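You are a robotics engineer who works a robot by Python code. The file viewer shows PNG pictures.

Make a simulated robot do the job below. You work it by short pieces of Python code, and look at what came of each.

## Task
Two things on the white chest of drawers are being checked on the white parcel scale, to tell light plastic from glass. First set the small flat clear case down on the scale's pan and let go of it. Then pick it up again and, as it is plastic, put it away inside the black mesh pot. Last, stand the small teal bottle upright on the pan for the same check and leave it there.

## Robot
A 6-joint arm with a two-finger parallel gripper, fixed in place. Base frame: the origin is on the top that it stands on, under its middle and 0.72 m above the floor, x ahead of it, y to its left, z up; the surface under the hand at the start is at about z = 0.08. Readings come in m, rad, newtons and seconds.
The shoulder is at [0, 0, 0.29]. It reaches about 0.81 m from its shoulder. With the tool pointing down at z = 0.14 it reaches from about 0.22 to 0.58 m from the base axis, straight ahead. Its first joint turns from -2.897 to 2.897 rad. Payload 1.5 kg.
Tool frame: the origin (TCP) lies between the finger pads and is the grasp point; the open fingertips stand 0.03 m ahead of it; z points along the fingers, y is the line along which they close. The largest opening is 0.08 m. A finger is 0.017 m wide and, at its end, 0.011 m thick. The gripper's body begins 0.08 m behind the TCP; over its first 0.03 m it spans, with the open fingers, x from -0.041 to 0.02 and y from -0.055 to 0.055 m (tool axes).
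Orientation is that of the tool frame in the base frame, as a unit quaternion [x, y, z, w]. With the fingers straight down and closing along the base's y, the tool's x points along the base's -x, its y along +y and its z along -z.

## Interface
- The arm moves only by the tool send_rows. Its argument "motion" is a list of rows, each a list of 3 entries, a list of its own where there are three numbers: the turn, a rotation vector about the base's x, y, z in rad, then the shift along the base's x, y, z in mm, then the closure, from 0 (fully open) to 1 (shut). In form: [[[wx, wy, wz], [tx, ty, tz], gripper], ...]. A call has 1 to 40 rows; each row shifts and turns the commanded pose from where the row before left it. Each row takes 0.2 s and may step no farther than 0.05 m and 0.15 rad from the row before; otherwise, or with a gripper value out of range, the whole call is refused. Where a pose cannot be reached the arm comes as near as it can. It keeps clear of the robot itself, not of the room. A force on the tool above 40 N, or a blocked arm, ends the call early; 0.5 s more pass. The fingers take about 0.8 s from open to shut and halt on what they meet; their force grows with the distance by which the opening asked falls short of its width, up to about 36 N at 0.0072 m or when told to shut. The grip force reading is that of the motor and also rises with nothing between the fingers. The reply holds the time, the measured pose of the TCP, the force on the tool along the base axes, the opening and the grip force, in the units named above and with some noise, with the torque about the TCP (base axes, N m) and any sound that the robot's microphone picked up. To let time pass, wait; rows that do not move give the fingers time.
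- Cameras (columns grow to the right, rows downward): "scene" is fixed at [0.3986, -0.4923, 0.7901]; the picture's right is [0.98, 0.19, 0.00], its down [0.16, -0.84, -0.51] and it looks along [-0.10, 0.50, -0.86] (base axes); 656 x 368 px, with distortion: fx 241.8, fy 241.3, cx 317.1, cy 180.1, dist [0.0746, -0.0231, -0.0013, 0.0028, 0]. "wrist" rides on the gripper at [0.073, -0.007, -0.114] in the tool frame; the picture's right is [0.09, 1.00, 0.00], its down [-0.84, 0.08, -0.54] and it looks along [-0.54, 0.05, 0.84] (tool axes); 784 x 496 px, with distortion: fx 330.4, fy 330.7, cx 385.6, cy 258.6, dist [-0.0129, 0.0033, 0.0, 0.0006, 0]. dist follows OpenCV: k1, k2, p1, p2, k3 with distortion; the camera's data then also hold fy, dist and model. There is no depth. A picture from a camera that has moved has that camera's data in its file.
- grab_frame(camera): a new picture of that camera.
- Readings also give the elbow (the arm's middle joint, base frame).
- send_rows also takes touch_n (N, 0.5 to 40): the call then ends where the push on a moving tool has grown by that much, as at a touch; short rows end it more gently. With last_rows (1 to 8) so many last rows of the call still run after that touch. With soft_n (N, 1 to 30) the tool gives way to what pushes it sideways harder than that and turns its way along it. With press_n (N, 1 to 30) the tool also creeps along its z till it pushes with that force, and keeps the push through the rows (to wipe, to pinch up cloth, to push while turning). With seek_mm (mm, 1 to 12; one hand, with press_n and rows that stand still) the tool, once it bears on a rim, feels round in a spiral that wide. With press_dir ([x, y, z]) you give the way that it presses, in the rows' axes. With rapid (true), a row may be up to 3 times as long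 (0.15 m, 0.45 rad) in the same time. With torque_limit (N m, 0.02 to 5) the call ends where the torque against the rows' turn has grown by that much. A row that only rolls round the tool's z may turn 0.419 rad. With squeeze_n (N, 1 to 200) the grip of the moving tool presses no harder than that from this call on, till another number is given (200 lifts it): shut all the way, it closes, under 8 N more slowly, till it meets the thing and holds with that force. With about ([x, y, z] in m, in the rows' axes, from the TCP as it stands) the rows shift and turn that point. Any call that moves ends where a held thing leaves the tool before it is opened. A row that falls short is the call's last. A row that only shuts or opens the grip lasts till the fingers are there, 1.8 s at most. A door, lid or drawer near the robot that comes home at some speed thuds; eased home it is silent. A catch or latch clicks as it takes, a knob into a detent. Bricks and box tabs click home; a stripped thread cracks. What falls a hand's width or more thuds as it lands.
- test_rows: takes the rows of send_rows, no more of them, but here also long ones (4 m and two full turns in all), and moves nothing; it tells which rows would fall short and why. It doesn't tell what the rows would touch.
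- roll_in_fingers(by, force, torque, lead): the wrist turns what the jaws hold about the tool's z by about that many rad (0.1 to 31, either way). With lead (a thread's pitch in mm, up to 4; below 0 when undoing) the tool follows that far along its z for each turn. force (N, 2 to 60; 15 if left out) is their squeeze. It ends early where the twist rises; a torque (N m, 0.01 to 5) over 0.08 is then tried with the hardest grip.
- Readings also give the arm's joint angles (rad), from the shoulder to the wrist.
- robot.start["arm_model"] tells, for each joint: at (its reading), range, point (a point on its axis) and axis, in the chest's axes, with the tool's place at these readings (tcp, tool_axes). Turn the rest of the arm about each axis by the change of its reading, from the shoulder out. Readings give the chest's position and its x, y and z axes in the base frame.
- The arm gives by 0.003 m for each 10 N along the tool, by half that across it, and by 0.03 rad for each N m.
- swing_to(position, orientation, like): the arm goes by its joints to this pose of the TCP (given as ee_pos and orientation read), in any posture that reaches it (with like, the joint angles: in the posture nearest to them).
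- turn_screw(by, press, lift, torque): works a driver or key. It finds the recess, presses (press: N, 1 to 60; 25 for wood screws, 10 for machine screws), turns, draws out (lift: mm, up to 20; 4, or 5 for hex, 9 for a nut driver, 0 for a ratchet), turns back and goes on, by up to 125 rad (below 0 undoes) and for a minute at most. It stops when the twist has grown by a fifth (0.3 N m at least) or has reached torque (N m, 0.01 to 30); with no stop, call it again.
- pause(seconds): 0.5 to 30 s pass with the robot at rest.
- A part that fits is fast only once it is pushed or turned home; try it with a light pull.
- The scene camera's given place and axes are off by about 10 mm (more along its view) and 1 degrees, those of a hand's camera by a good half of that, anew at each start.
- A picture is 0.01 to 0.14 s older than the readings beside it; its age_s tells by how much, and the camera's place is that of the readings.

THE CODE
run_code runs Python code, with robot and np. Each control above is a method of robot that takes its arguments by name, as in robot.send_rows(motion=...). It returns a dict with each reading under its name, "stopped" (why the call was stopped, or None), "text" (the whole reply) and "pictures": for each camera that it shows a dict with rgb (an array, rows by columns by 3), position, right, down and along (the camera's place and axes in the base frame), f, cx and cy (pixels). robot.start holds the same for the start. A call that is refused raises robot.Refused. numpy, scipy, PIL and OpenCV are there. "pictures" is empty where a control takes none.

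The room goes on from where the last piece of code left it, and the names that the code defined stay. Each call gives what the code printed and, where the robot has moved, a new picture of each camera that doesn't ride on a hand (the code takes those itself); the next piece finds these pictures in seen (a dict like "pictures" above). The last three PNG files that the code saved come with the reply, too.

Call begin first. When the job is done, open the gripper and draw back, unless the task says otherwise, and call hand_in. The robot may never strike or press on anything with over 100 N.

Request:
begin()

```text
The code runs in /workdir/runs/start0.
time_s: 0.0
ee_pos: [0.1681, -0.3207, 0.401]
orientation: [-0.001, 1.0, 0.0, 0.0]
ft_force: [0.2, 0.5, 0.1]
wrist_torque: [-0.04, 0.0, 0.0]
gripper_width: 0.0799
gripper_force: 0.0
joint angles: [1.091, 0.187, 0.0, 1.328, -0.658, 1.991, -1.749]
elbow: [0.0396, -0.0761, 0.5797]
chest position: [-0.0005, -0.0, 0.2897]
chest axes: [[1.0, 0.0004, 0.0], [-0.0004, 1.0, 0.0], [0.0, 0.0, 1.0]]
at 0 s; pictures: scene
```

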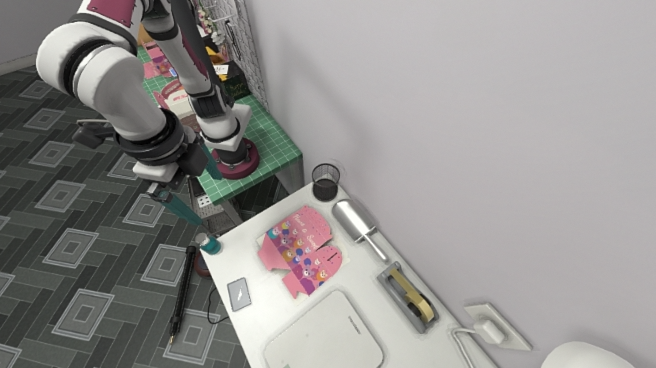

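```python
import numpy as np, cv2
from PIL import Image
print(robot.start.keys())
print(robot.start['arm_model'])
print({k:v for k,v in robot.start['pictures']['scene'].items() if k!='rgb'})
r=robot.grab_frame(camera='wrist')
print(r.keys())
print(r['text'])
w=r['pictures']['wrist']
print({k:v for k,v in w.items() if k!='rgb'})
Image.fromarray(w['rgb']).save('w0.png')
s=robot.start['pictures']['scene']['rgb']
Image.fromarray(s[140:368,170:520]).resize((1400,912),Image.LANCZOS).save('s0.png')
```

```text
dict_keys(['stopped', 'text', 'time_s', 'ee_pos', 'orientation', 'ft_force', 'wrist_torque', 'gripper_width', 'gripper_force', 'joint angles', 'elbow', 'chest position', 'chest axes', 'pictures', 'arm_model'])
{'at': [1.09031, 0.18623, 0.0, 1.32837, -0.65747, 1.99212, -1.74865], 'range': [[-2.86234, 2.86234], [-1.46608, 2.05949], [0.0, 0.0], [0.03491, 2.56563], [-2.86234, 2.86234], [-2.86234, 2.86234], [-3.00197, 3.00197]], 'point': [[0.0, 0.0, -0.1], [0.0, 0.0, 0.0], [0.0077, -0.0148, 0.0885], [0.0393, -0.0754, 0.2893], [0.0799, -0.1532, 0.3243], [0.1677, -0.3218, 0.335], [0.1677, -0.3218, 0.265]], 'axis': [[0.0, 0.0, -1.0], [0.8868, 0.4622, 0.0], [0.0, 0.0, 0.0], [0.8868, 0.4622, 0.0], [0.4615, -0.8853, 0.0563], [0.8524, -0.1524, -0.5002], [0.0001, 0.0003, -1.0]], 'slides': [False, False, False, False, False, False, False], 'tcp': [0.1678, -0.3217, 0.11], 'tool_axes': [[-1.0, -0.0008, -0.0001], [-0.0008, 1.0, 0.0003], [0.0001, 0.0003, -1.0]]}
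{'position': array([ 0.3986, -0.4923,  0.7901]), 'right': array([0.9826, 0.1859, 0.    ]), 'down': array([ 0.1595, -0.8431, -0.5135]), 'along': array([-0.0954,  0.5045, -0.8581]), 'f': 241.8, 'cx': 317.1, 'cy': 180.1, 'fy': 241.3, 'dist': array([ 0.0746, -0.0231, -0.0013,  0.0028,  0.    ]), 'model': 'radial', 'age_s': 0.089}
dict_keys(['stopped', 'text', 'taken', 'pictures'])
taken
{'position': array([ 0.0943, -0.3296,  0.5158]), 'right': array([-9.400e-02,  9.955e-01,  6.000e-04]), 'down': array([0.8371, 0.0787, 0.5414]), 'along': array([ 0.5389,  0.0514, -0.8408]), 'f': 330.4, 'cx': 385.6, 'cy': 258.6, 'fy': 330.7, 'dist': array([-0.0129,  0.0033,  0.    ,  0.0006,  0.    ]), 'model': 'radial', 'age_s': 0.091}
at 0 s; pictures: w0.png, s0.png
```

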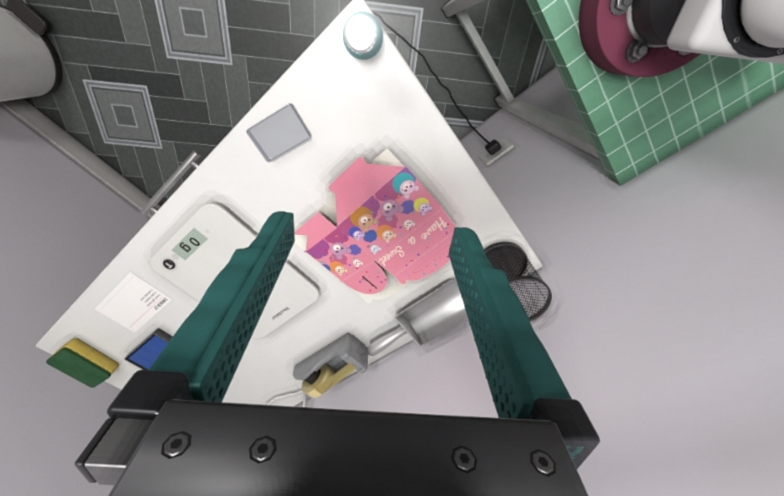

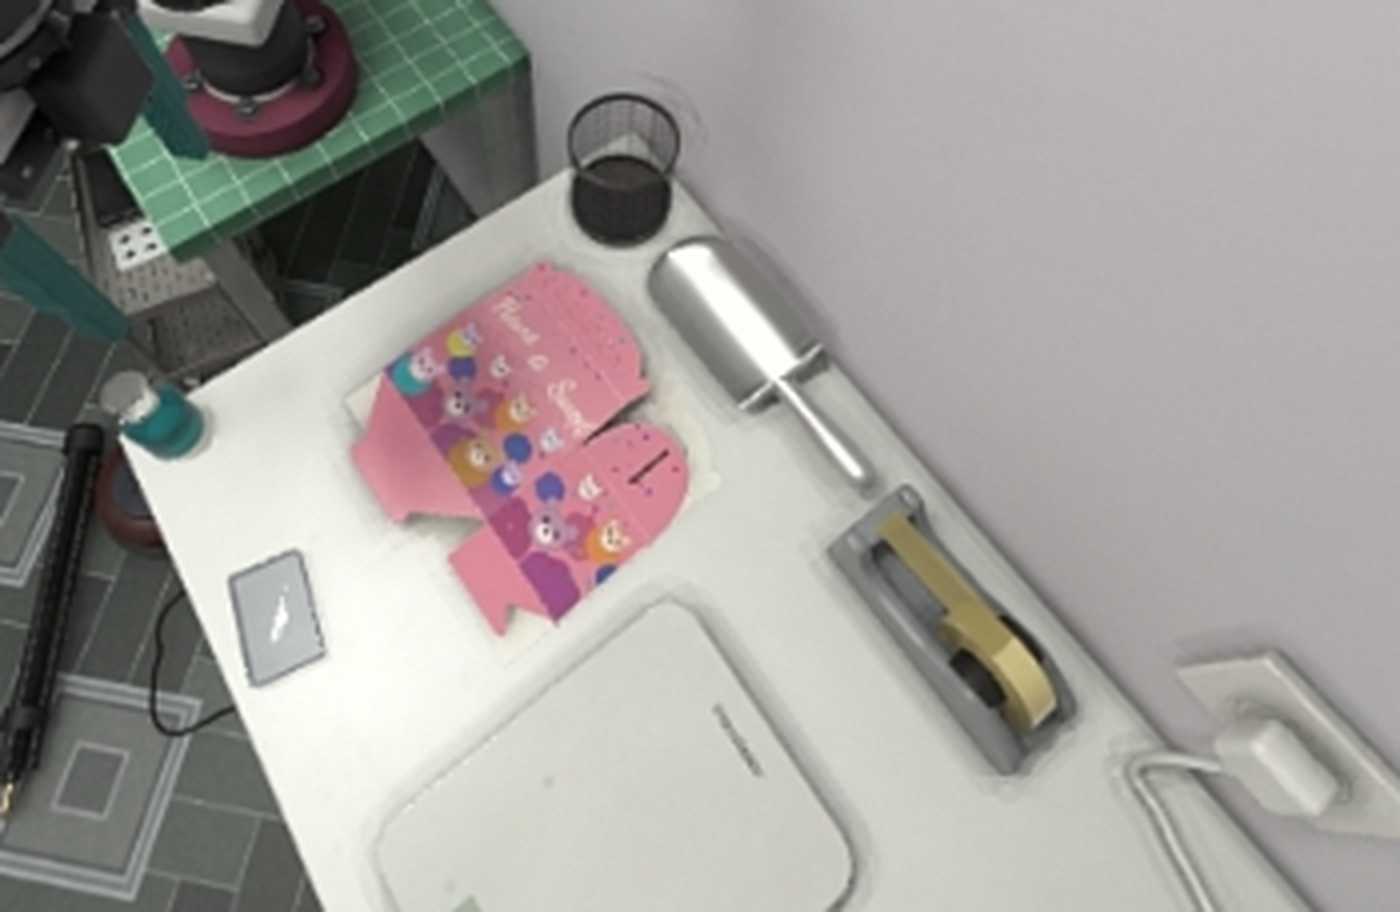

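```python
from scipy.spatial.transform import Rotation as Rot
def ray(p,u,v):
    K=np.array([[p['f'],0,p['cx']],[0,p['fy'],p['cy']],[0,0,1.]])
    x,y=cv2.undistortPoints(np.array([[[u,v]]],float),K,np.array(p['dist'],float))[0,0]
    d=x*np.array(p['right'])+y*np.array(p['down'])+np.array(p['along'])
    return np.array(p['position']),d/np.linalg.norm(d)
def onz(p,u,v,z):
    o,d=ray(p,u,v); return o+d*(z-o[2])/d[2]
def tri(*obs):
    A=np.zeros((3,3));b=np.zeros(3);rs=[]
    for p,u,v in obs:
        o,d=ray(p,u,v);M=np.eye(3)-np.outer(d,d);A+=M;b+=M@o;rs.append((o,M))
    X=np.linalg.solve(A,b)
    return X,[round(float(np.linalg.norm(M@(X-o))),4) for o,M in rs]
def proj(p,X):
    X=np.atleast_2d(np.array(X,float))
    K=np.array([[p['f'],0,p['cx']],[0,p['fy'],p['cy']],[0,0,1.]])
    R=np.array([p['right'],p['down'],p['along']])
    Y=(X-np.array(p['position']))@R.T
    return cv2.projectPoints(Y,np.zeros(3),np.zeros(3),K,np.array(p['dist'],float))[0][:,0]
def crop(p,u0,v0,u1,v1,s,name,grid=True):
    im=Image.fromarray(p['rgb'][v0:v1,u0:u1]).resize(((u1-u0)*s,(v1-v0)*s),Image.BICUBIC)
    a=np.array(im)
    if grid:
        st=10 if (u1-u0)<=160 else 20 if (u1-u0)<=400 else 50
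        for u in range((u0//st+1)*st,u1,st):
            x=int((u-u0+.5)*s);cv2.line(a,(x,0),(x,8),(255,0,0),1);cv2.putText(a,str(u),(x-12,20),0,.4,(255,0,0),1)
        for v in range((v0//st+1)*st,v1,st):
            y=int((v-v0+.5)*s);cv2.line(a,(0,y),(8,y),(255,0,0),1);cv2.putText(a,str(v),(10,y+4),0,.4,(255,0,0),1)
    Image.fromarray(a).save(name)
np.set_printoptions(precision=4,suppress=True)
S0=robot.start['pictures']['scene'];W0=w
def sc(x,y): return (170+x/4-.5+.125,140+y/4-.5+.125)
cs=[(sc(229,578),(247,131)),(sc(300,549),(291,103)),(sc(326,653),(312,137)),(sc(251,687),(269,162))]
for a,b in cs:
    print(onz(S0,*a,.08),onz(W0,*b,.08))
print('bottle',onz(S0,*sc(170,430),.08),onz(W0,363,42,.08), tri((S0,*sc(125,395)),(W0,362,30)))
print('pot',onz(S0,*sc(622,200),.08),onz(W0,505,261,.08),tri((S0,*sc(622,200)),(W0,505,261)),tri((S0,*sc(624,141)),(W0,526,298)))
print('corner',tri((S0,*sc(115,432)),(W0,357,0)))
print('slot',tri((S0,*sc(648,468)),(W0,369,282)))
print('logo',tri((S0,*sc(737,740)),(W0,280,313)))
print('scale',onz(W0,235,265,.1),onz(W0,189,244,.1))
crop(W0,130,0,560,340,3,'w0c.png')
```

```text
[ 0.142  -0.4403  0.08  ] [ 0.1997 -0.495   0.08  ]
[ 0.1823 -0.4148  0.08  ] [ 0.162  -0.4377  0.08  ]
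[ 0.2204 -0.4712  0.08  ] [ 0.1996 -0.4134  0.08  ]
[ 0.1801 -0.4975  0.08  ] [ 0.2368 -0.4709  0.08  ]
bottle [ 0.0625 -0.3546  0.08  ] [ 0.0922 -0.3548  0.08  ] (array([ 0.0816, -0.3551,  0.19  ]), [0.0061, 0.0061])
pot [ 0.3529 -0.1064  0.08  ] [ 0.3605 -0.115   0.08  ] (array([ 0.3536, -0.1175,  0.0932]), [0.0035, 0.0035]) (array([ 0.3527, -0.1173,  0.183 ]), [0.0038, 0.0038])
corner (array([ 0.0564, -0.3658,  0.1322]), [0.0077, 0.0077])
slot (array([ 0.4071, -0.3247,  0.1003]), [0.0014, 0.0014])
logo (array([ 0.4835, -0.4697,  0.1019]), [0.0, 0.0])
scale [ 0.3937 -0.531   0.1   ] [ 0.3625 -0.5928  0.1   ]
at 0 s; pictures: w0c.png
```

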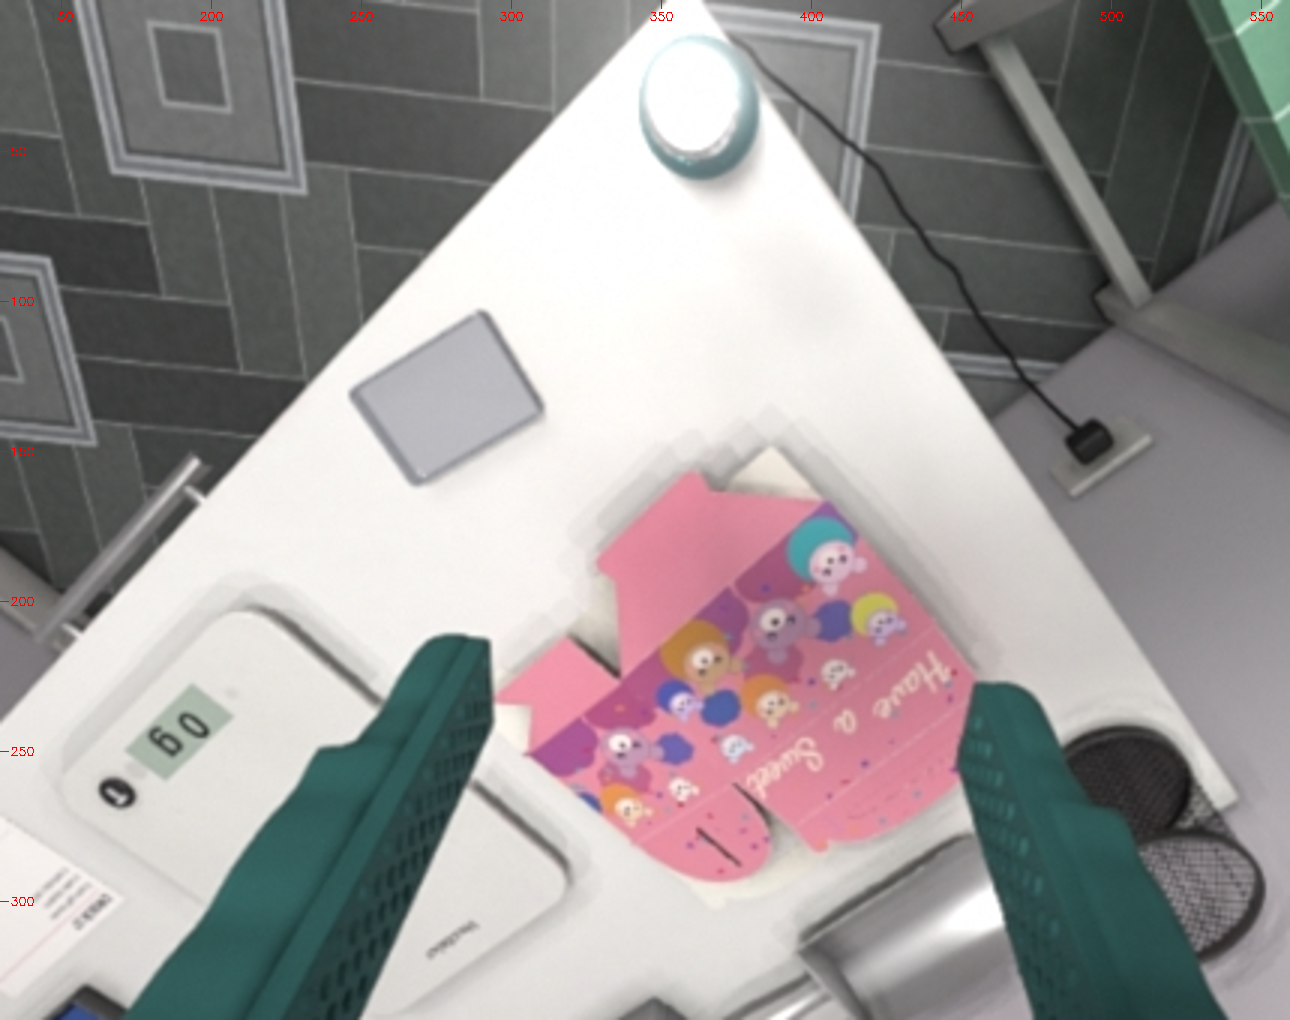

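```python
cur={'p':np.array(robot.start['ee_pos']),'R':Rot.from_quat(robot.start['orientation']),'g':0.0}
def upd(r):
    cur['p']=np.array(r['ee_pos']);cur['R']=Rot.from_quat(r['orientation']);cur['r']=r
def show(r):
    print('t',r['time_s'],'p',r['ee_pos'],'q',r['orientation'],'F',r['ft_force'],'T',r['wrist_torque'],'w',r['gripper_width'],'gf',r['gripper_force'],'J',r['joint angles'],'stop',r['stopped'])
    if 'sound' in r['text'].lower() or 'heard' in r['text'].lower(): print(r['text'])
def rows_to(p,R=None,g=None,step=0.03,astep=0.1,p0=None,R0=None,ease=True):
    p0=cur['p'] if p0 is None else p0; R0=cur['R'] if R0 is None else R0
    R=R0 if R is None else R; g=cur['g'] if g is None else g
    d=np.array(p,float)-p0; rv=(R*R0.inv()).as_rotvec()
    n=max(1,int(np.ceil(max(np.linalg.norm(d)/step,np.linalg.norm(rv)/astep))))
    wts=np.ones(n)
    if ease and n>=3: wts=np.concatenate([[.3,.7],np.ones(n-2),[.7,.3]])
    wts/=wts.sum()
    return [[(rv*k).tolist(),(d*k*1000).tolist(),g] for k in wts]
def go(p,R=None,g=None,step=0.03,astep=0.1,quiet=False,**kw):
    rows=rows_to(p,R,g,step,astep)
    if g is not None: cur['g']=g
    for i in range(0,len(rows),40):
        r=robot.send_rows(motion=rows[i:i+40],**kw);upd(r)
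        if r['stopped']: break
    if not quiet or r['stopped']: show(r)
    return r
def test(p,R=None,p0=None,R0=None):
    rows=rows_to(p,R,None,0.05,0.15,ease=False)
    r=robot.test_rows(motion=rows);print(r['text'])
def down(yaw_deg,tilt_deg=0,roll_deg=0):
    # yaw 0: start orientation; tilt: rotation about the tool's y
    return Rot.from_euler('z',yaw_deg,degrees=True)*Rot.from_quat([0,1,0,0])*Rot.from_euler('y',tilt_deg,degrees=True)*Rot.from_euler('x',roll_deg,degrees=True)
def wrist(name=None):
    p=robot.grab_frame(camera='wrist')['pictures']['wrist']
    if name: Image.fromarray(p['rgb']).save(name)
    return p
def scene():
    return robot.grab_frame(camera='scene')['pictures']['scene']
print('back edge',onz(S0,*sc(680,180),.08),onz(S0,*sc(1300,900),.08),onz(W0,542,266,.08))
print('front edge',onz(W0,36,346,.08),onz(W0,350,3,.08))
test([0.2,-0.42,0.36],down(0))
```

```text
back edge [ 0.3978 -0.0782  0.08  ] [ 0.8037 -0.4804  0.08  ] [ 0.3642 -0.0532  0.08  ]
front edge [ 0.6346 -0.9518  0.08  ] [ 0.059  -0.3704  0.08  ]
every row is in reach
at 0 s; pictures: scene
```

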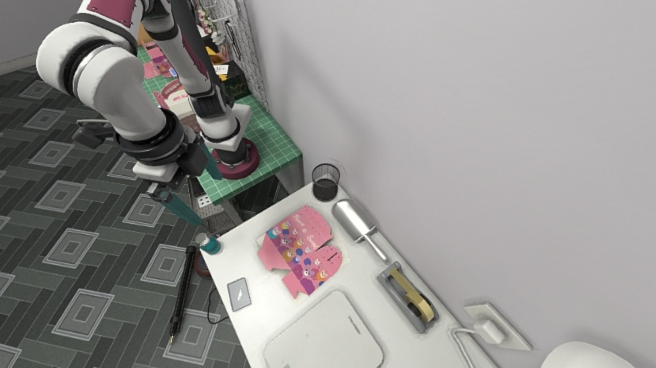

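```python
r=go([0.2,-0.44,0.30],down(0))
W1=wrist('w1.png')
```

```text
t 2.0 p [0.1982, -0.4433, 0.2977] q [-0.001, 1.0, 0.0, -0.001] F [-0.3, 0.2, 0.0] T [0.04, 0.0, -0.03] w 0.0799 gf 0.1 J [1.148, 0.649, 0.0, 0.986, -0.574, 1.826, -1.724] stop None
at 2 s; pictures: scene, w1.png
```

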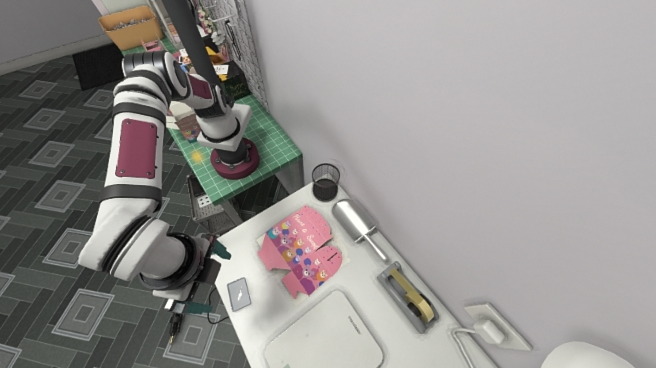

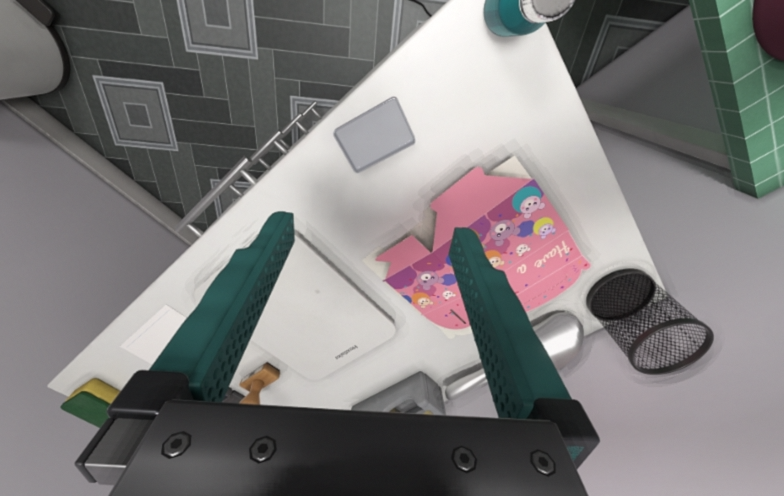

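```python
crop(W1,320,80,430,185,10,'a.png')
crop(W1,570,250,730,390,7,'b.png')
crop(W0,235,85,325,175,10,'c.png')
```

```text
at 2 s; pictures: a.png, b.png, c.png
```

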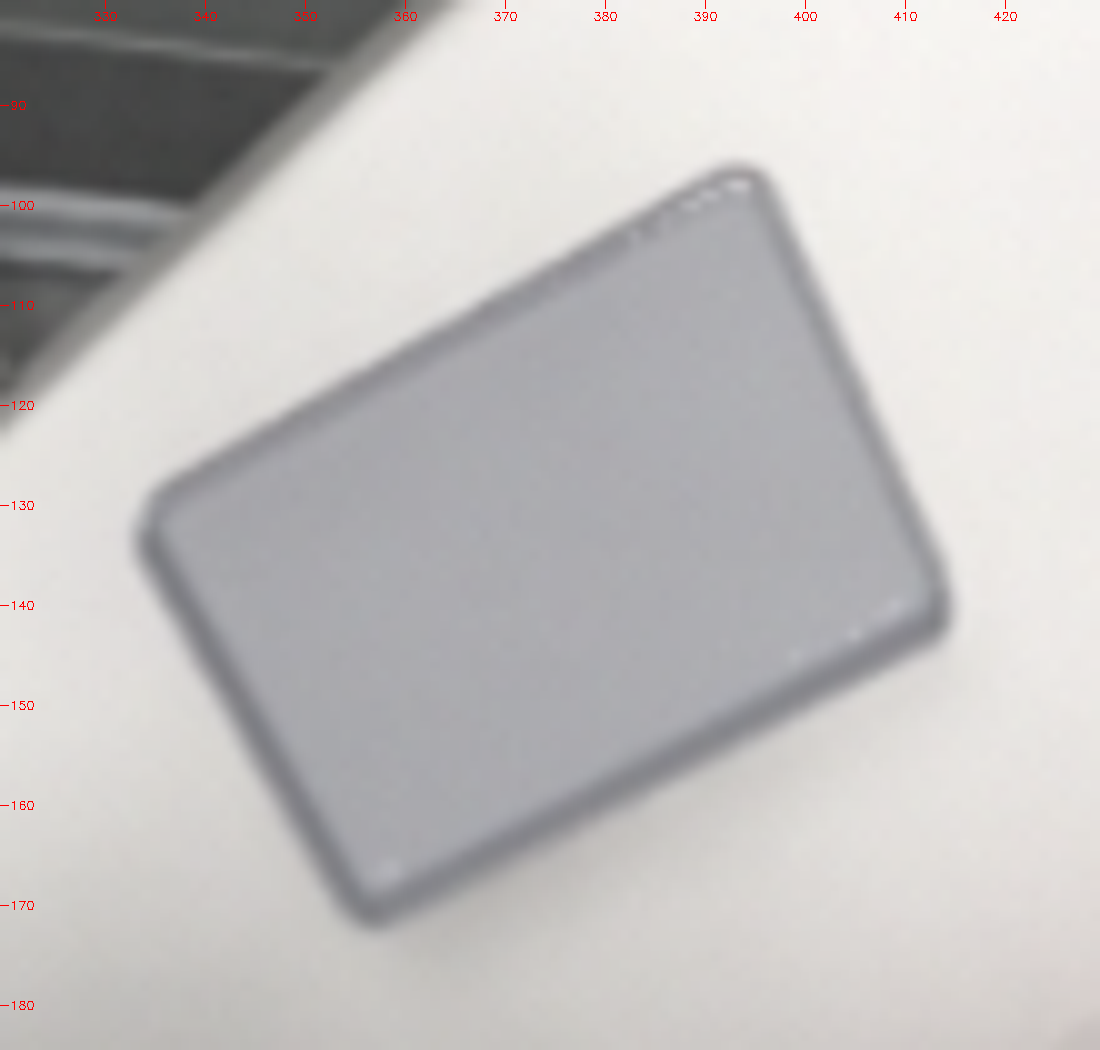

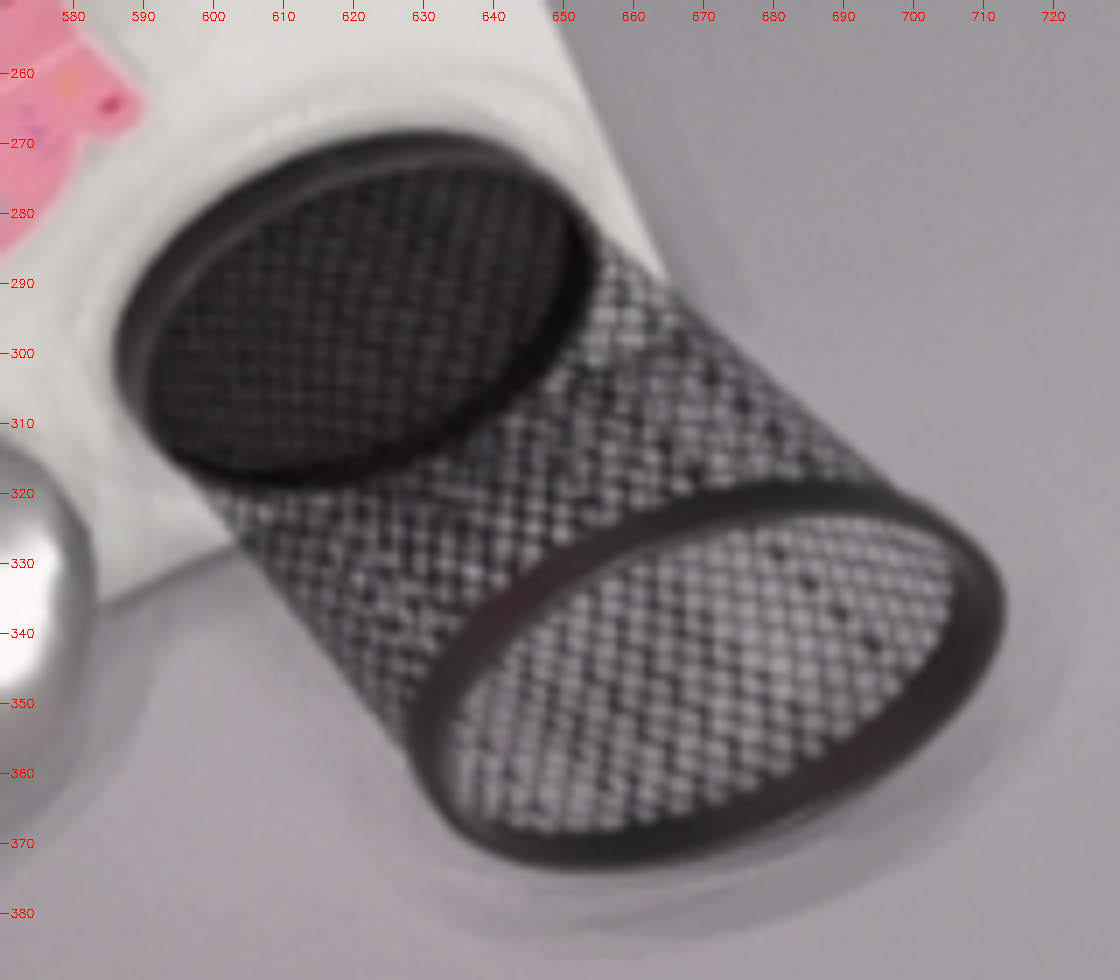

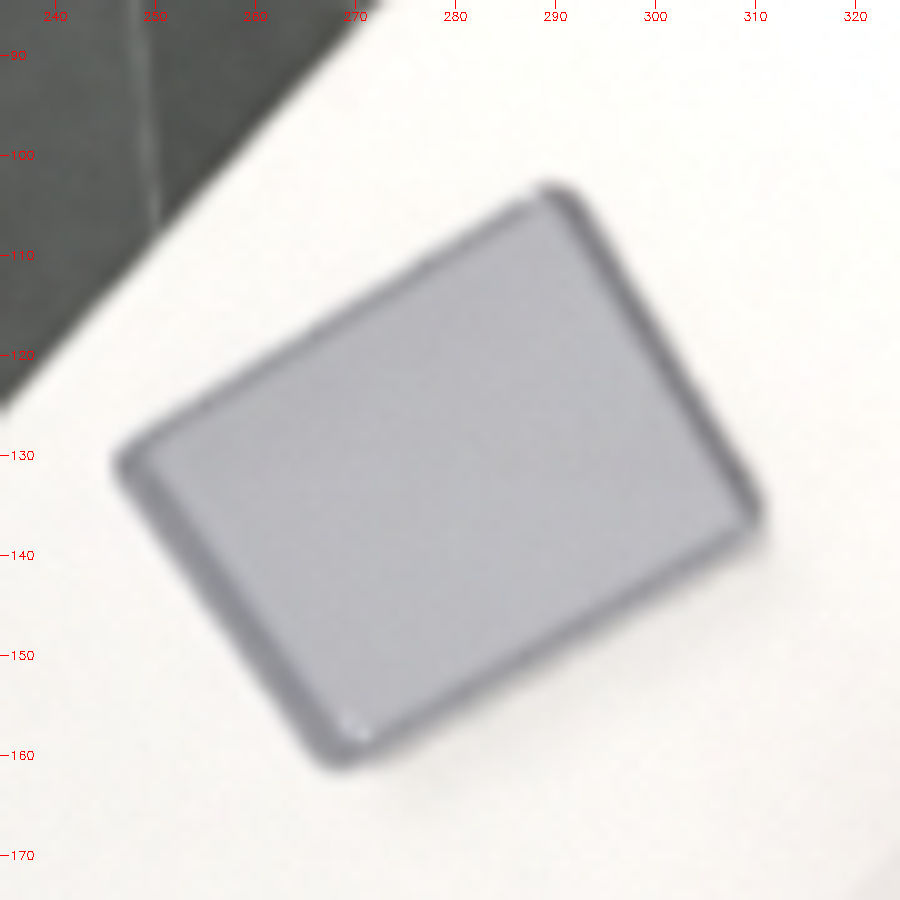

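```python
c0=[(245,130.5),(290.5,101.5),(312,137.5),(268,162.5)]
c1=[(332,131),(394.5,94),(416,142),(355.5,174)]
P=[]
for a,b in zip(c0,c1):
    X,e=tri((W0,*a),(W1,*b));P.append(X);print(X,e)
P=np.array(P);print(np.linalg.norm(P-np.roll(P,1,0),axis=1),P.mean(0))
print('rim',tri((W1,670.5,346),(W0,526,298)),tri((W1,670.5,346),(S0,*sc(624,141))))
print('bot',tri((W1,620.5,293.5),(W0,505,261)))
print('logo',tri((W1,346.5,353),(W0,280,313)))
print('slot',tri((W1,457,315),(W0,369,282)))
test([0.24,-0.42,0.26],down(-57))
test([0.24,-0.42,0.26],down(33))
test([0.24,-0.42,0.26],down(123))
test([0.24,-0.42,0.26],down(-147))
```

```text
[ 0.196  -0.4918  0.0944] [0.0002, 0.0002]
[ 0.1609 -0.4376  0.0822] [0.0008, 0.0008]
[ 0.2001 -0.4125  0.0846] [0.001, 0.001]
[ 0.2347 -0.4686  0.0916] [0.0009, 0.0009]
[0.0452 0.0658 0.0466 0.0663] [ 0.1979 -0.4526  0.0882]
rim (array([ 0.3742, -0.1055,  0.1572]), [0.0026, 0.0026]) (array([ 0.3572, -0.1193,  0.1778]), [0.0094, 0.0094])
bot (array([ 0.3721, -0.1082,  0.0665]), [0.0029, 0.0029])
logo (array([ 0.4826, -0.4694,  0.103 ]), [0.0001, 0.0001])
slot (array([ 0.4192, -0.3258,  0.0827]), [0.0004, 0.0004])
every row is in reach
every row is in reach
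would fall short: row 11, 12, 13, 14, 15 (row 11: joint 6 at its end (1 is at the shoulder); short by 0.003 m and 0.14 rad; another posture of the arm reaches the last pose)
every row is in reach
at 2 s; pictures: scene
```

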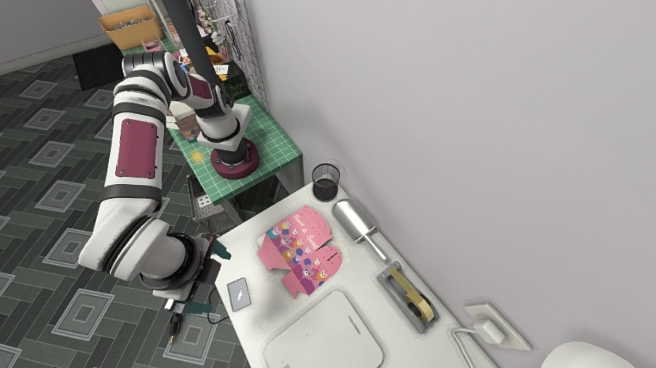

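```python
r=go([0.24,-0.30,0.33],down(20))
W2=wrist('w2.png')
r=go([0.28,-0.19,0.31],down(45))
W3=wrist('w3.png')
```

```text
t 4.2 p [0.2414, -0.2971, 0.3331] q [-0.171, 0.985, 0.001, 0.001] F [-0.3, 0.7, 0.1] T [-0.02, 0.03, 0.02] w 0.0799 gf 0.2 J [0.888, 0.248, 0.0, 1.487, -0.51, 1.686, -1.744] stop None
t 6.0 p [0.2804, -0.1911, 0.3093] q [-0.381, 0.924, 0.0, 0.0] F [0.1, -0.2, -0.3] T [0.0, -0.03, 0.0] w 0.0799 gf 0.1 J [0.6, 0.11, 0.0, 1.751, -0.443, 1.522, -1.827] stop None
at 6 s; pictures: scene, w2.png, w3.png
```

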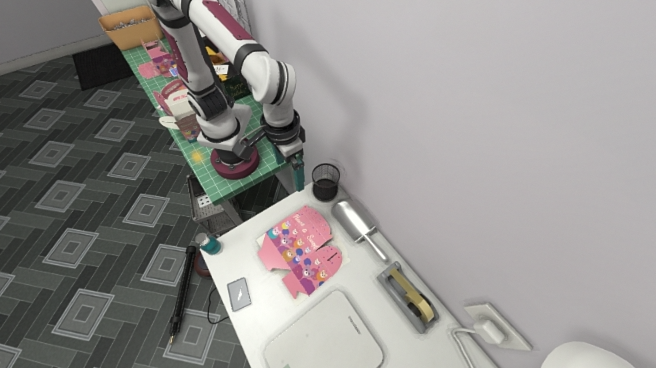

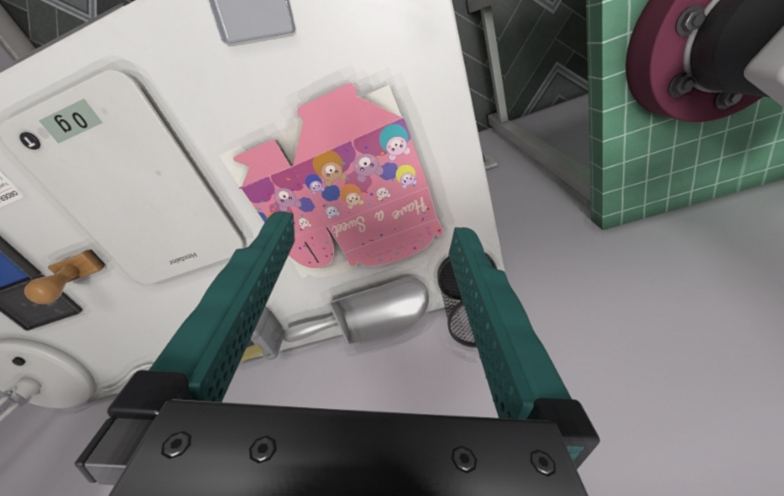

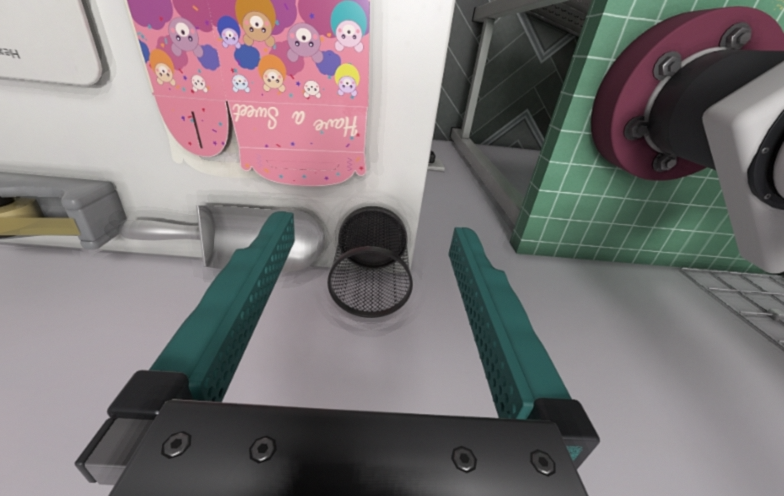

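```python
r=go([0.315,-0.152,0.27],down(45))
W4=wrist('w4.png')
crop(W3,315,195,425,330,7,'a.png')
crop(W4,300,130,450,310,6,'b.png')
```

```text
t 7.4 p [0.3129, -0.1519, 0.2689] q [-0.386, 0.923, -0.001, 0.002] F [0.3, 0.2, -1.2] T [0.01, 0.0, -0.02] w 0.0799 gf 0.0 J [0.452, 0.171, 0.0, 1.822, -0.382, 1.351, -1.623] stop None
at 7 s; pictures: scene, w4.png, a.png, b.png
```

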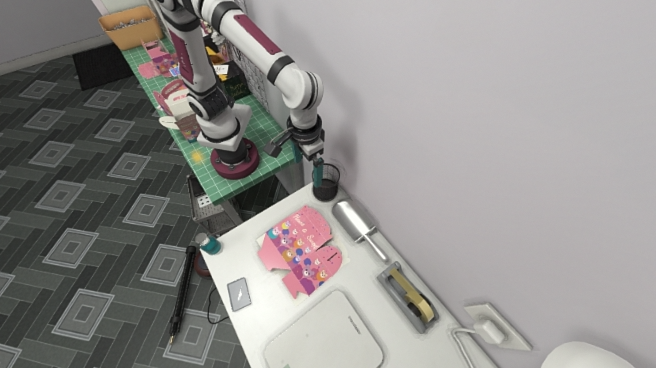

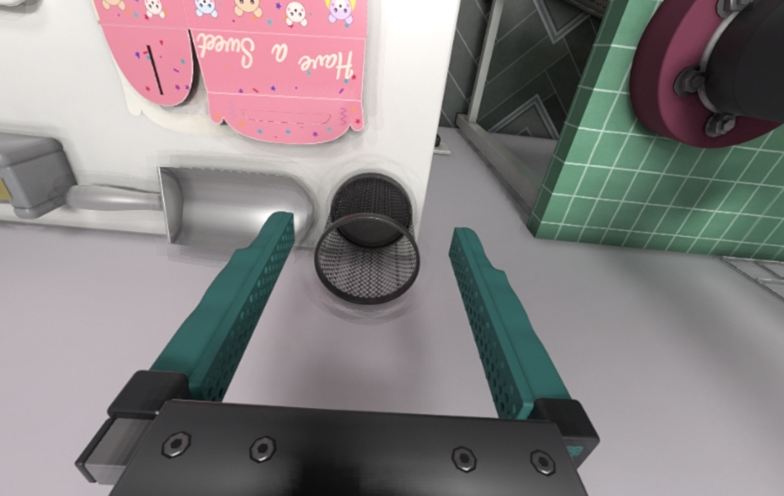

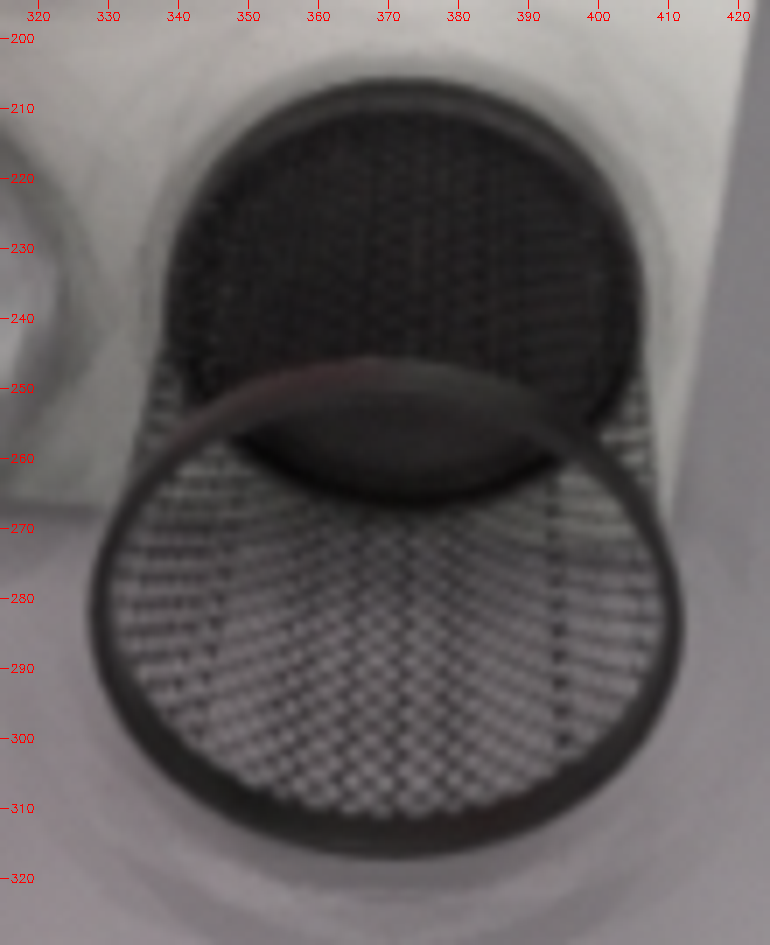

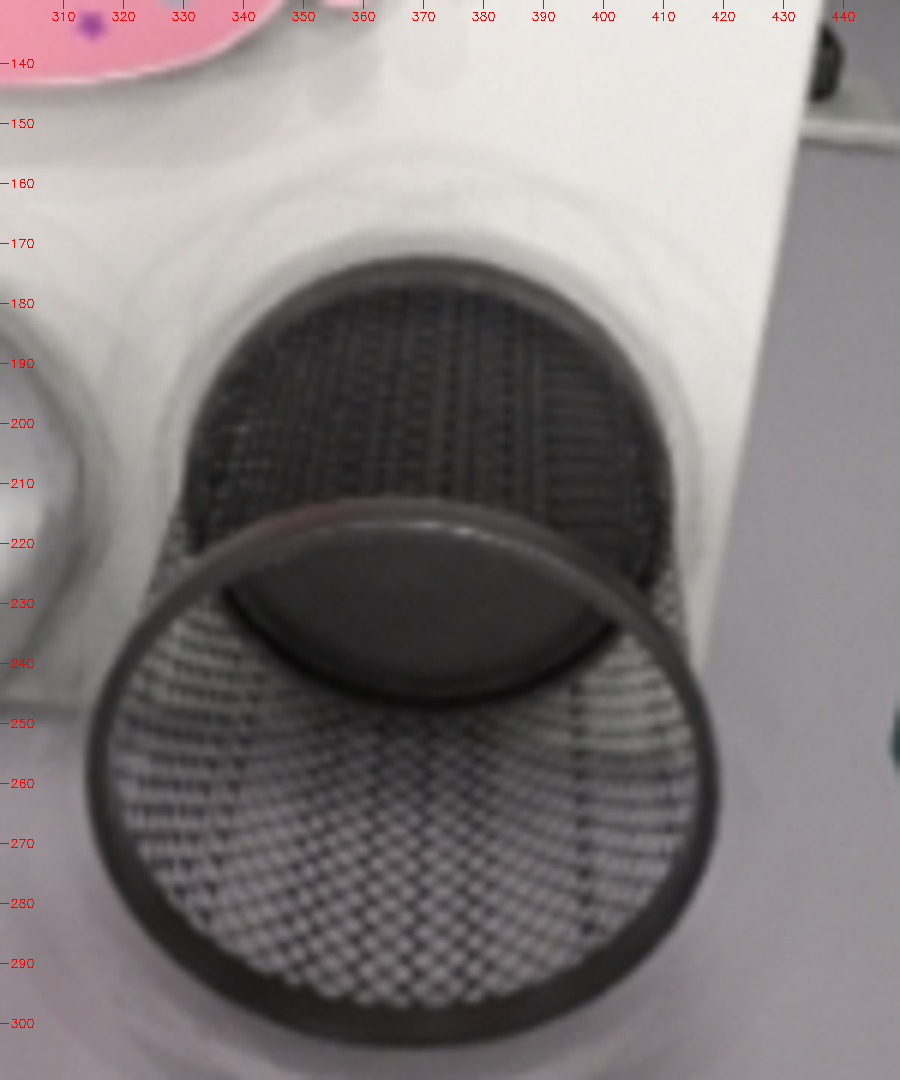

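```python
from scipy.optimize import least_squares
r=go([0.27,-0.26,0.27],down(0),quiet=True); W5=wrist()
r=go([0.27,-0.36,0.25],down(-57),quiet=True); W6=wrist('w6.png')
r=go([0.22,-0.42,0.24],down(-57),quiet=True); W7=wrist('w7.png')
r=go([0.30,-0.42,0.25],down(-130),quiet=True); W8=wrist('w8.png')
show(r)
```

```text
t 17.6 p [0.2994, -0.4181, 0.2502] q [0.907, 0.421, 0.0, -0.002] F [-0.1, -0.5, 0.2] T [0.03, 0.02, 0.04] w 0.0799 gf 0.1 J [0.949, 0.787, 0.0, 0.908, -0.536, 1.744, 0.787] stop None
at 18 s; pictures: scene, w6.png, w7.png, w8.png
```

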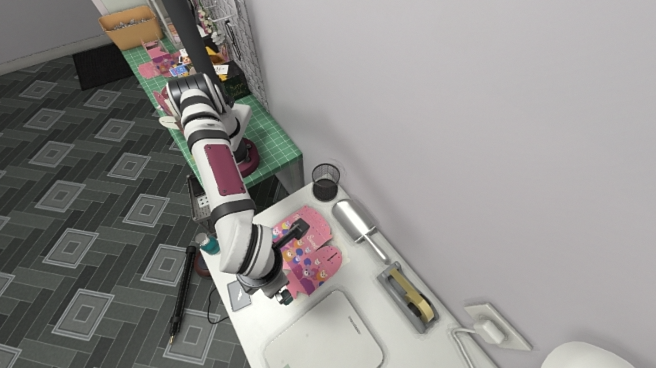

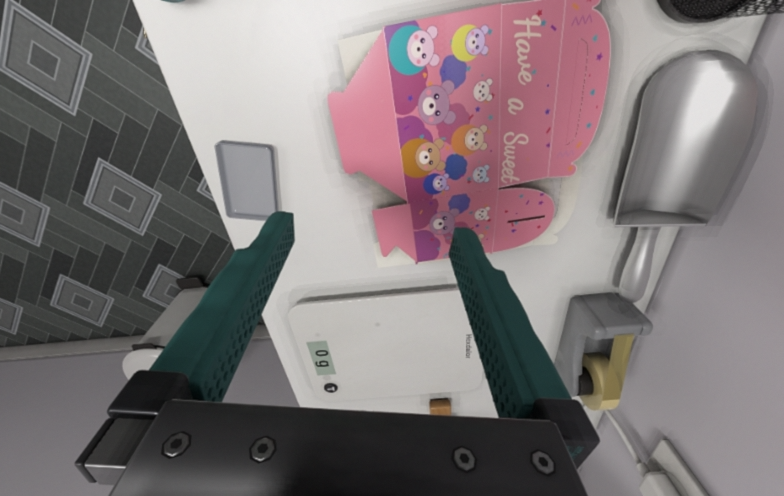

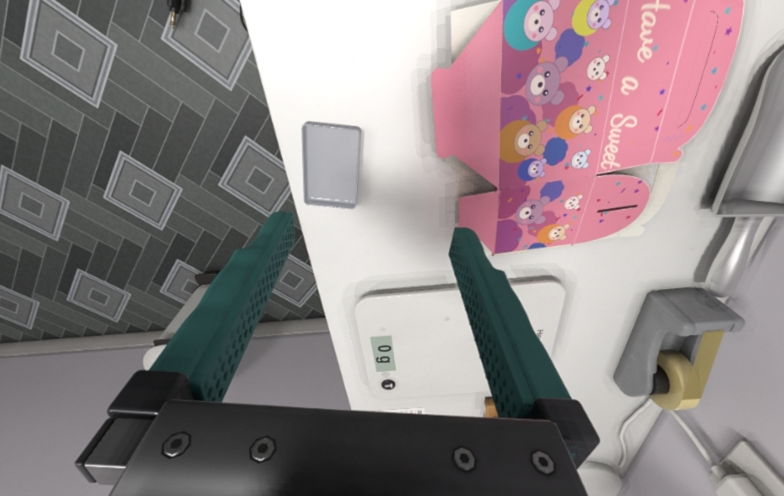

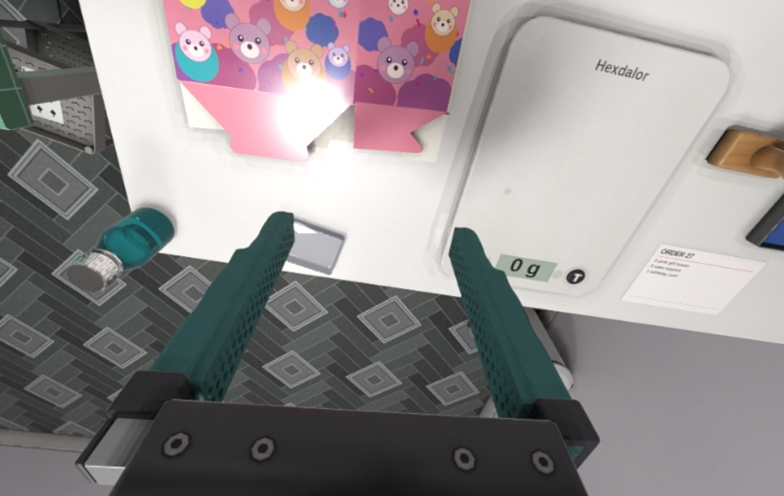

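```python
views=[W0,W1,W2,W3,W4,W5,W6,W7,W8]
# rectify each view onto plane z=0.09 around the pink box, match with SIFT
res=0.0006;X0,Y0=0.15,-0.62;N=(int(0.45/res),int(0.55/res))
gx,gy=np.meshgrid(X0+np.arange(N[0])*res,Y0+np.arange(N[1])*res)
fm=np.full((496,784),255,np.uint8)
cv2.fillPoly(fm,[np.array([[268,205],[300,205],[298,250],[222,398],[495,410],[443,255],[450,220],[480,222],[520,285],[565,390],[605,420],[605,496],[70,496],[70,440],[130,365],[220,255]])],0)
def rect(p,z=0.09):
    uv=proj(p,np.c_[gx.ravel(),gy.ravel(),np.full(gx.size,z)]).astype(np.float32).reshape(gx.shape+(2,))
    im=cv2.remap(p['rgb'],uv[...,0],uv[...,1],cv2.INTER_CUBIC)
    m=cv2.remap(fm,uv[...,0],uv[...,1],cv2.INTER_NEAREST)
    return im,cv2.erode(m,np.ones((15,15),np.uint8)),uv
sift=cv2.SIFT_create(contrastThreshold=0.02)
F=[]
for p in views:
    im,m,uv=rect(p)
    k,d=sift.detectAndCompute(cv2.cvtColor(im,cv2.COLOR_RGB2GRAY),m)
    pts=np.array([q.pt for q in k])
    F.append((pts,d,proj(p,np.c_[X0+pts[:,0]*res,Y0+pts[:,1]*res,np.full(len(pts),.09)])))
pairs=[]
bf=cv2.BFMatcher()
for i in range(len(views)):
    for j in range(i+1,len(views)):
        ms=[a for a,b in bf.knnMatch(F[i][1],F[j][1],k=2) if a.distance<0.7*b.distance and np.linalg.norm(F[i][0][a.queryIdx]-F[j][0][a.trainIdx])*res<0.03]
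        if len(ms)<8: continue
        A=np.array([F[i][0][a.queryIdx] for a in ms]);B=np.array([F[j][0][a.trainIdx] for a in ms])
        H,inl=cv2.findHomography(A,B,cv2.RANSAC,4)
        ms=[a for a,t in zip(ms,inl.ravel()) if t]
        print(i,j,len(ms),np.median(A-B,0)*res*1000,end=' | ')
        ms=ms[::max(1,len(ms)//40)]
        pairs.append((i,j,np.array([F[i][2][a.queryIdx] for a in ms]),np.array([F[j][2][a.trainIdx] for a in ms])))
def nrm(p,uv):
    K=np.array([[p['f'],0,p['cx']],[0,p['fy'],p['cy']],[0,0,1.]])
    x=cv2.undistortPoints(np.array(uv,float).reshape(-1,1,2),K,np.array(p['dist'],float))[:,0]
    return np.c_[x,np.ones(len(x))]
PN=[(i,j,nrm(views[i],a),nrm(views[j],b)) for i,j,a,b in pairs]
def campose(p,c,e=np.zeros(6)):
    R=np.array([p['right'],p['down'],p['along']]).T
    o=np.array(p['position'])+R@c[:3]+e[:3]
    return o,Rot.from_rotvec(e[3:]).as_matrix()@R@Rot.from_rotvec(c[3:]).as_matrix()
def resid(x):
    c=x[:6];E=x[6:].reshape(-1,6);out=[]
    C=[campose(p,c,e) for p,e in zip(views,E)]
    for i,j,a,b in PN:
        da=a@C[i][1].T;db=b@C[j][1].T
        da/=np.linalg.norm(da,axis=1)[:,None];db/=np.linalg.norm(db,axis=1)[:,None]
        # points lie near a plane: unknown height per point => epipolar error
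        n=np.cross(da,db);n/=np.linalg.norm(n,axis=1)[:,None]
        out.append(n@(C[i][0]-C[j][0])/0.0008)
    out.append(c[:3]/0.005);out.append(c[3:]/0.01)
    out.append((E[:,:3]/0.0005).ravel());out.append((E[:,3:]/0.002).ravel())
    return np.concatenate(out)
x0=np.zeros(6+6*len(views));print('\n',np.std(resid(x0)))
sol=least_squares(resid,x0,loss='soft_l1',x_scale=0.001);print(np.std(sol.fun),sol.x[:6]);print(sol.x[6:].reshape(-1,6))
print(np.sqrt(np.diag(np.linalg.inv(sol.jac.T@sol.jac)))[:6])
CAL=sol.x[:6]
def fix(p,e=np.zeros(6)):
    o,R=campose(p,CAL,e);q=dict(p);q['position']=o;q['right'],q['down'],q['along']=R.T;return q
V=[fix(p,e) for p,e in zip(views,sol.x[6:].reshape(-1,6))]
zs=[tri((V[i],*a[k]),(V[j],*b[k]))[0][2] for i,j,a,b in pairs for k in range(0,len(a),5)]
print(np.percentile(zs,[10,50,90]))
crop(W7,285,105,380,220,8,'a.png');crop(W6,200,125,295,235,8,'b.png');crop(W8,260,200,360,290,9,'c.png')
```

```text
0 1 87 [-1.3248 -1.1413] | 0 2 95 [-2.6091 -4.1717] | 0 3 64 [-1.1693 -9.5834] | 0 4 17 [  0.3178 -11.4063] | 0 5 80 [ 1.1897 -2.6337] | 0 6 60 [8.5704 2.9209] | 0 7 87 [9.0397 2.3204] | 0 8 18 [16.2909 -5.6869] | 1 2 69 [-1.3456 -3.0303] | 1 3 67 [ 0.1703 -8.4224] | 1 4 27 [  1.7361 -10.0607] | 1 5 73 [ 2.6309 -1.5331] | 1 6 43 [9.8288 4.196 ] | 1 7 69 [9.7085 2.5383] | 1 8 25 [18.2633 -5.2079] | 2 3 97 [ 1.6013 -5.3038] | 2 4 31 [ 3.1199 -6.8816] | 2 5 163 [3.9939 1.5431] | 2 6 114 [11.212   7.1765] | 2 7 99 [11.3992  6.4872] | 2 8 38 [22.4943 -1.9722] | 3 4 138 [ 1.5816 -1.6581] | 3 5 204 [2.3346 6.8262] | 3 6 183 [ 9.6489 12.3999] | 3 7 182 [ 9.7984 11.8266] | 3 8 68 [20.2818  3.3036] | 4 5 68 [0.7895 8.4613] | 4 6 89 [ 8.1621 14.0399] | 4 7 82 [ 8.2689 13.4845] | 5 6 158 [7.2363 5.6203] | 5 7 117 [7.3041 4.9634] | 5 8 38 [18.462  -3.8477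] | 6 7 191 [ 0.0879 -0.5751] | 6 8 48 [11.3455 -9.1958] | 7 8 50 [11.0803 -8.2669] | 
 7.01972503947378
0.4888272758690094 [ 0.0047 -0.0071 -0.0029  0.0021  0.0107 -0.0076]
[[ 0.0004  0.0002 -0.0001  0.0006 -0.001  -0.0006]
 [-0.0001 -0.0002  0.0004  0.0003 -0.0014  0.0009]
 [-0.0006  0.0006  0.0001  0.0008  0.0009 -0.0007]
 [-0.0003  0.0001  0.0002  0.0005  0.0008  0.0008]
 [ 0.0002 -0.0003 -0.0003 -0.0024  0.      0.0001]
 [ 0.0004 -0.0008 -0.0001 -0.0009 -0.0009  0.0012]
 [-0.0003  0.0003  0.0003  0.0009  0.0005 -0.0006]
 [ 0.0003 -0.0002  0.0001 -0.0007 -0.0006  0.    ]
 [-0.      0.0001 -0.0014  0.0019 -0.     -0.0005]]
[0.0005 0.0038 0.0059 0.0017 0.0019 0.0026]
[0.0841 0.0905 0.0916]
at 18 s; pictures: a.png, b.png, c.png
```

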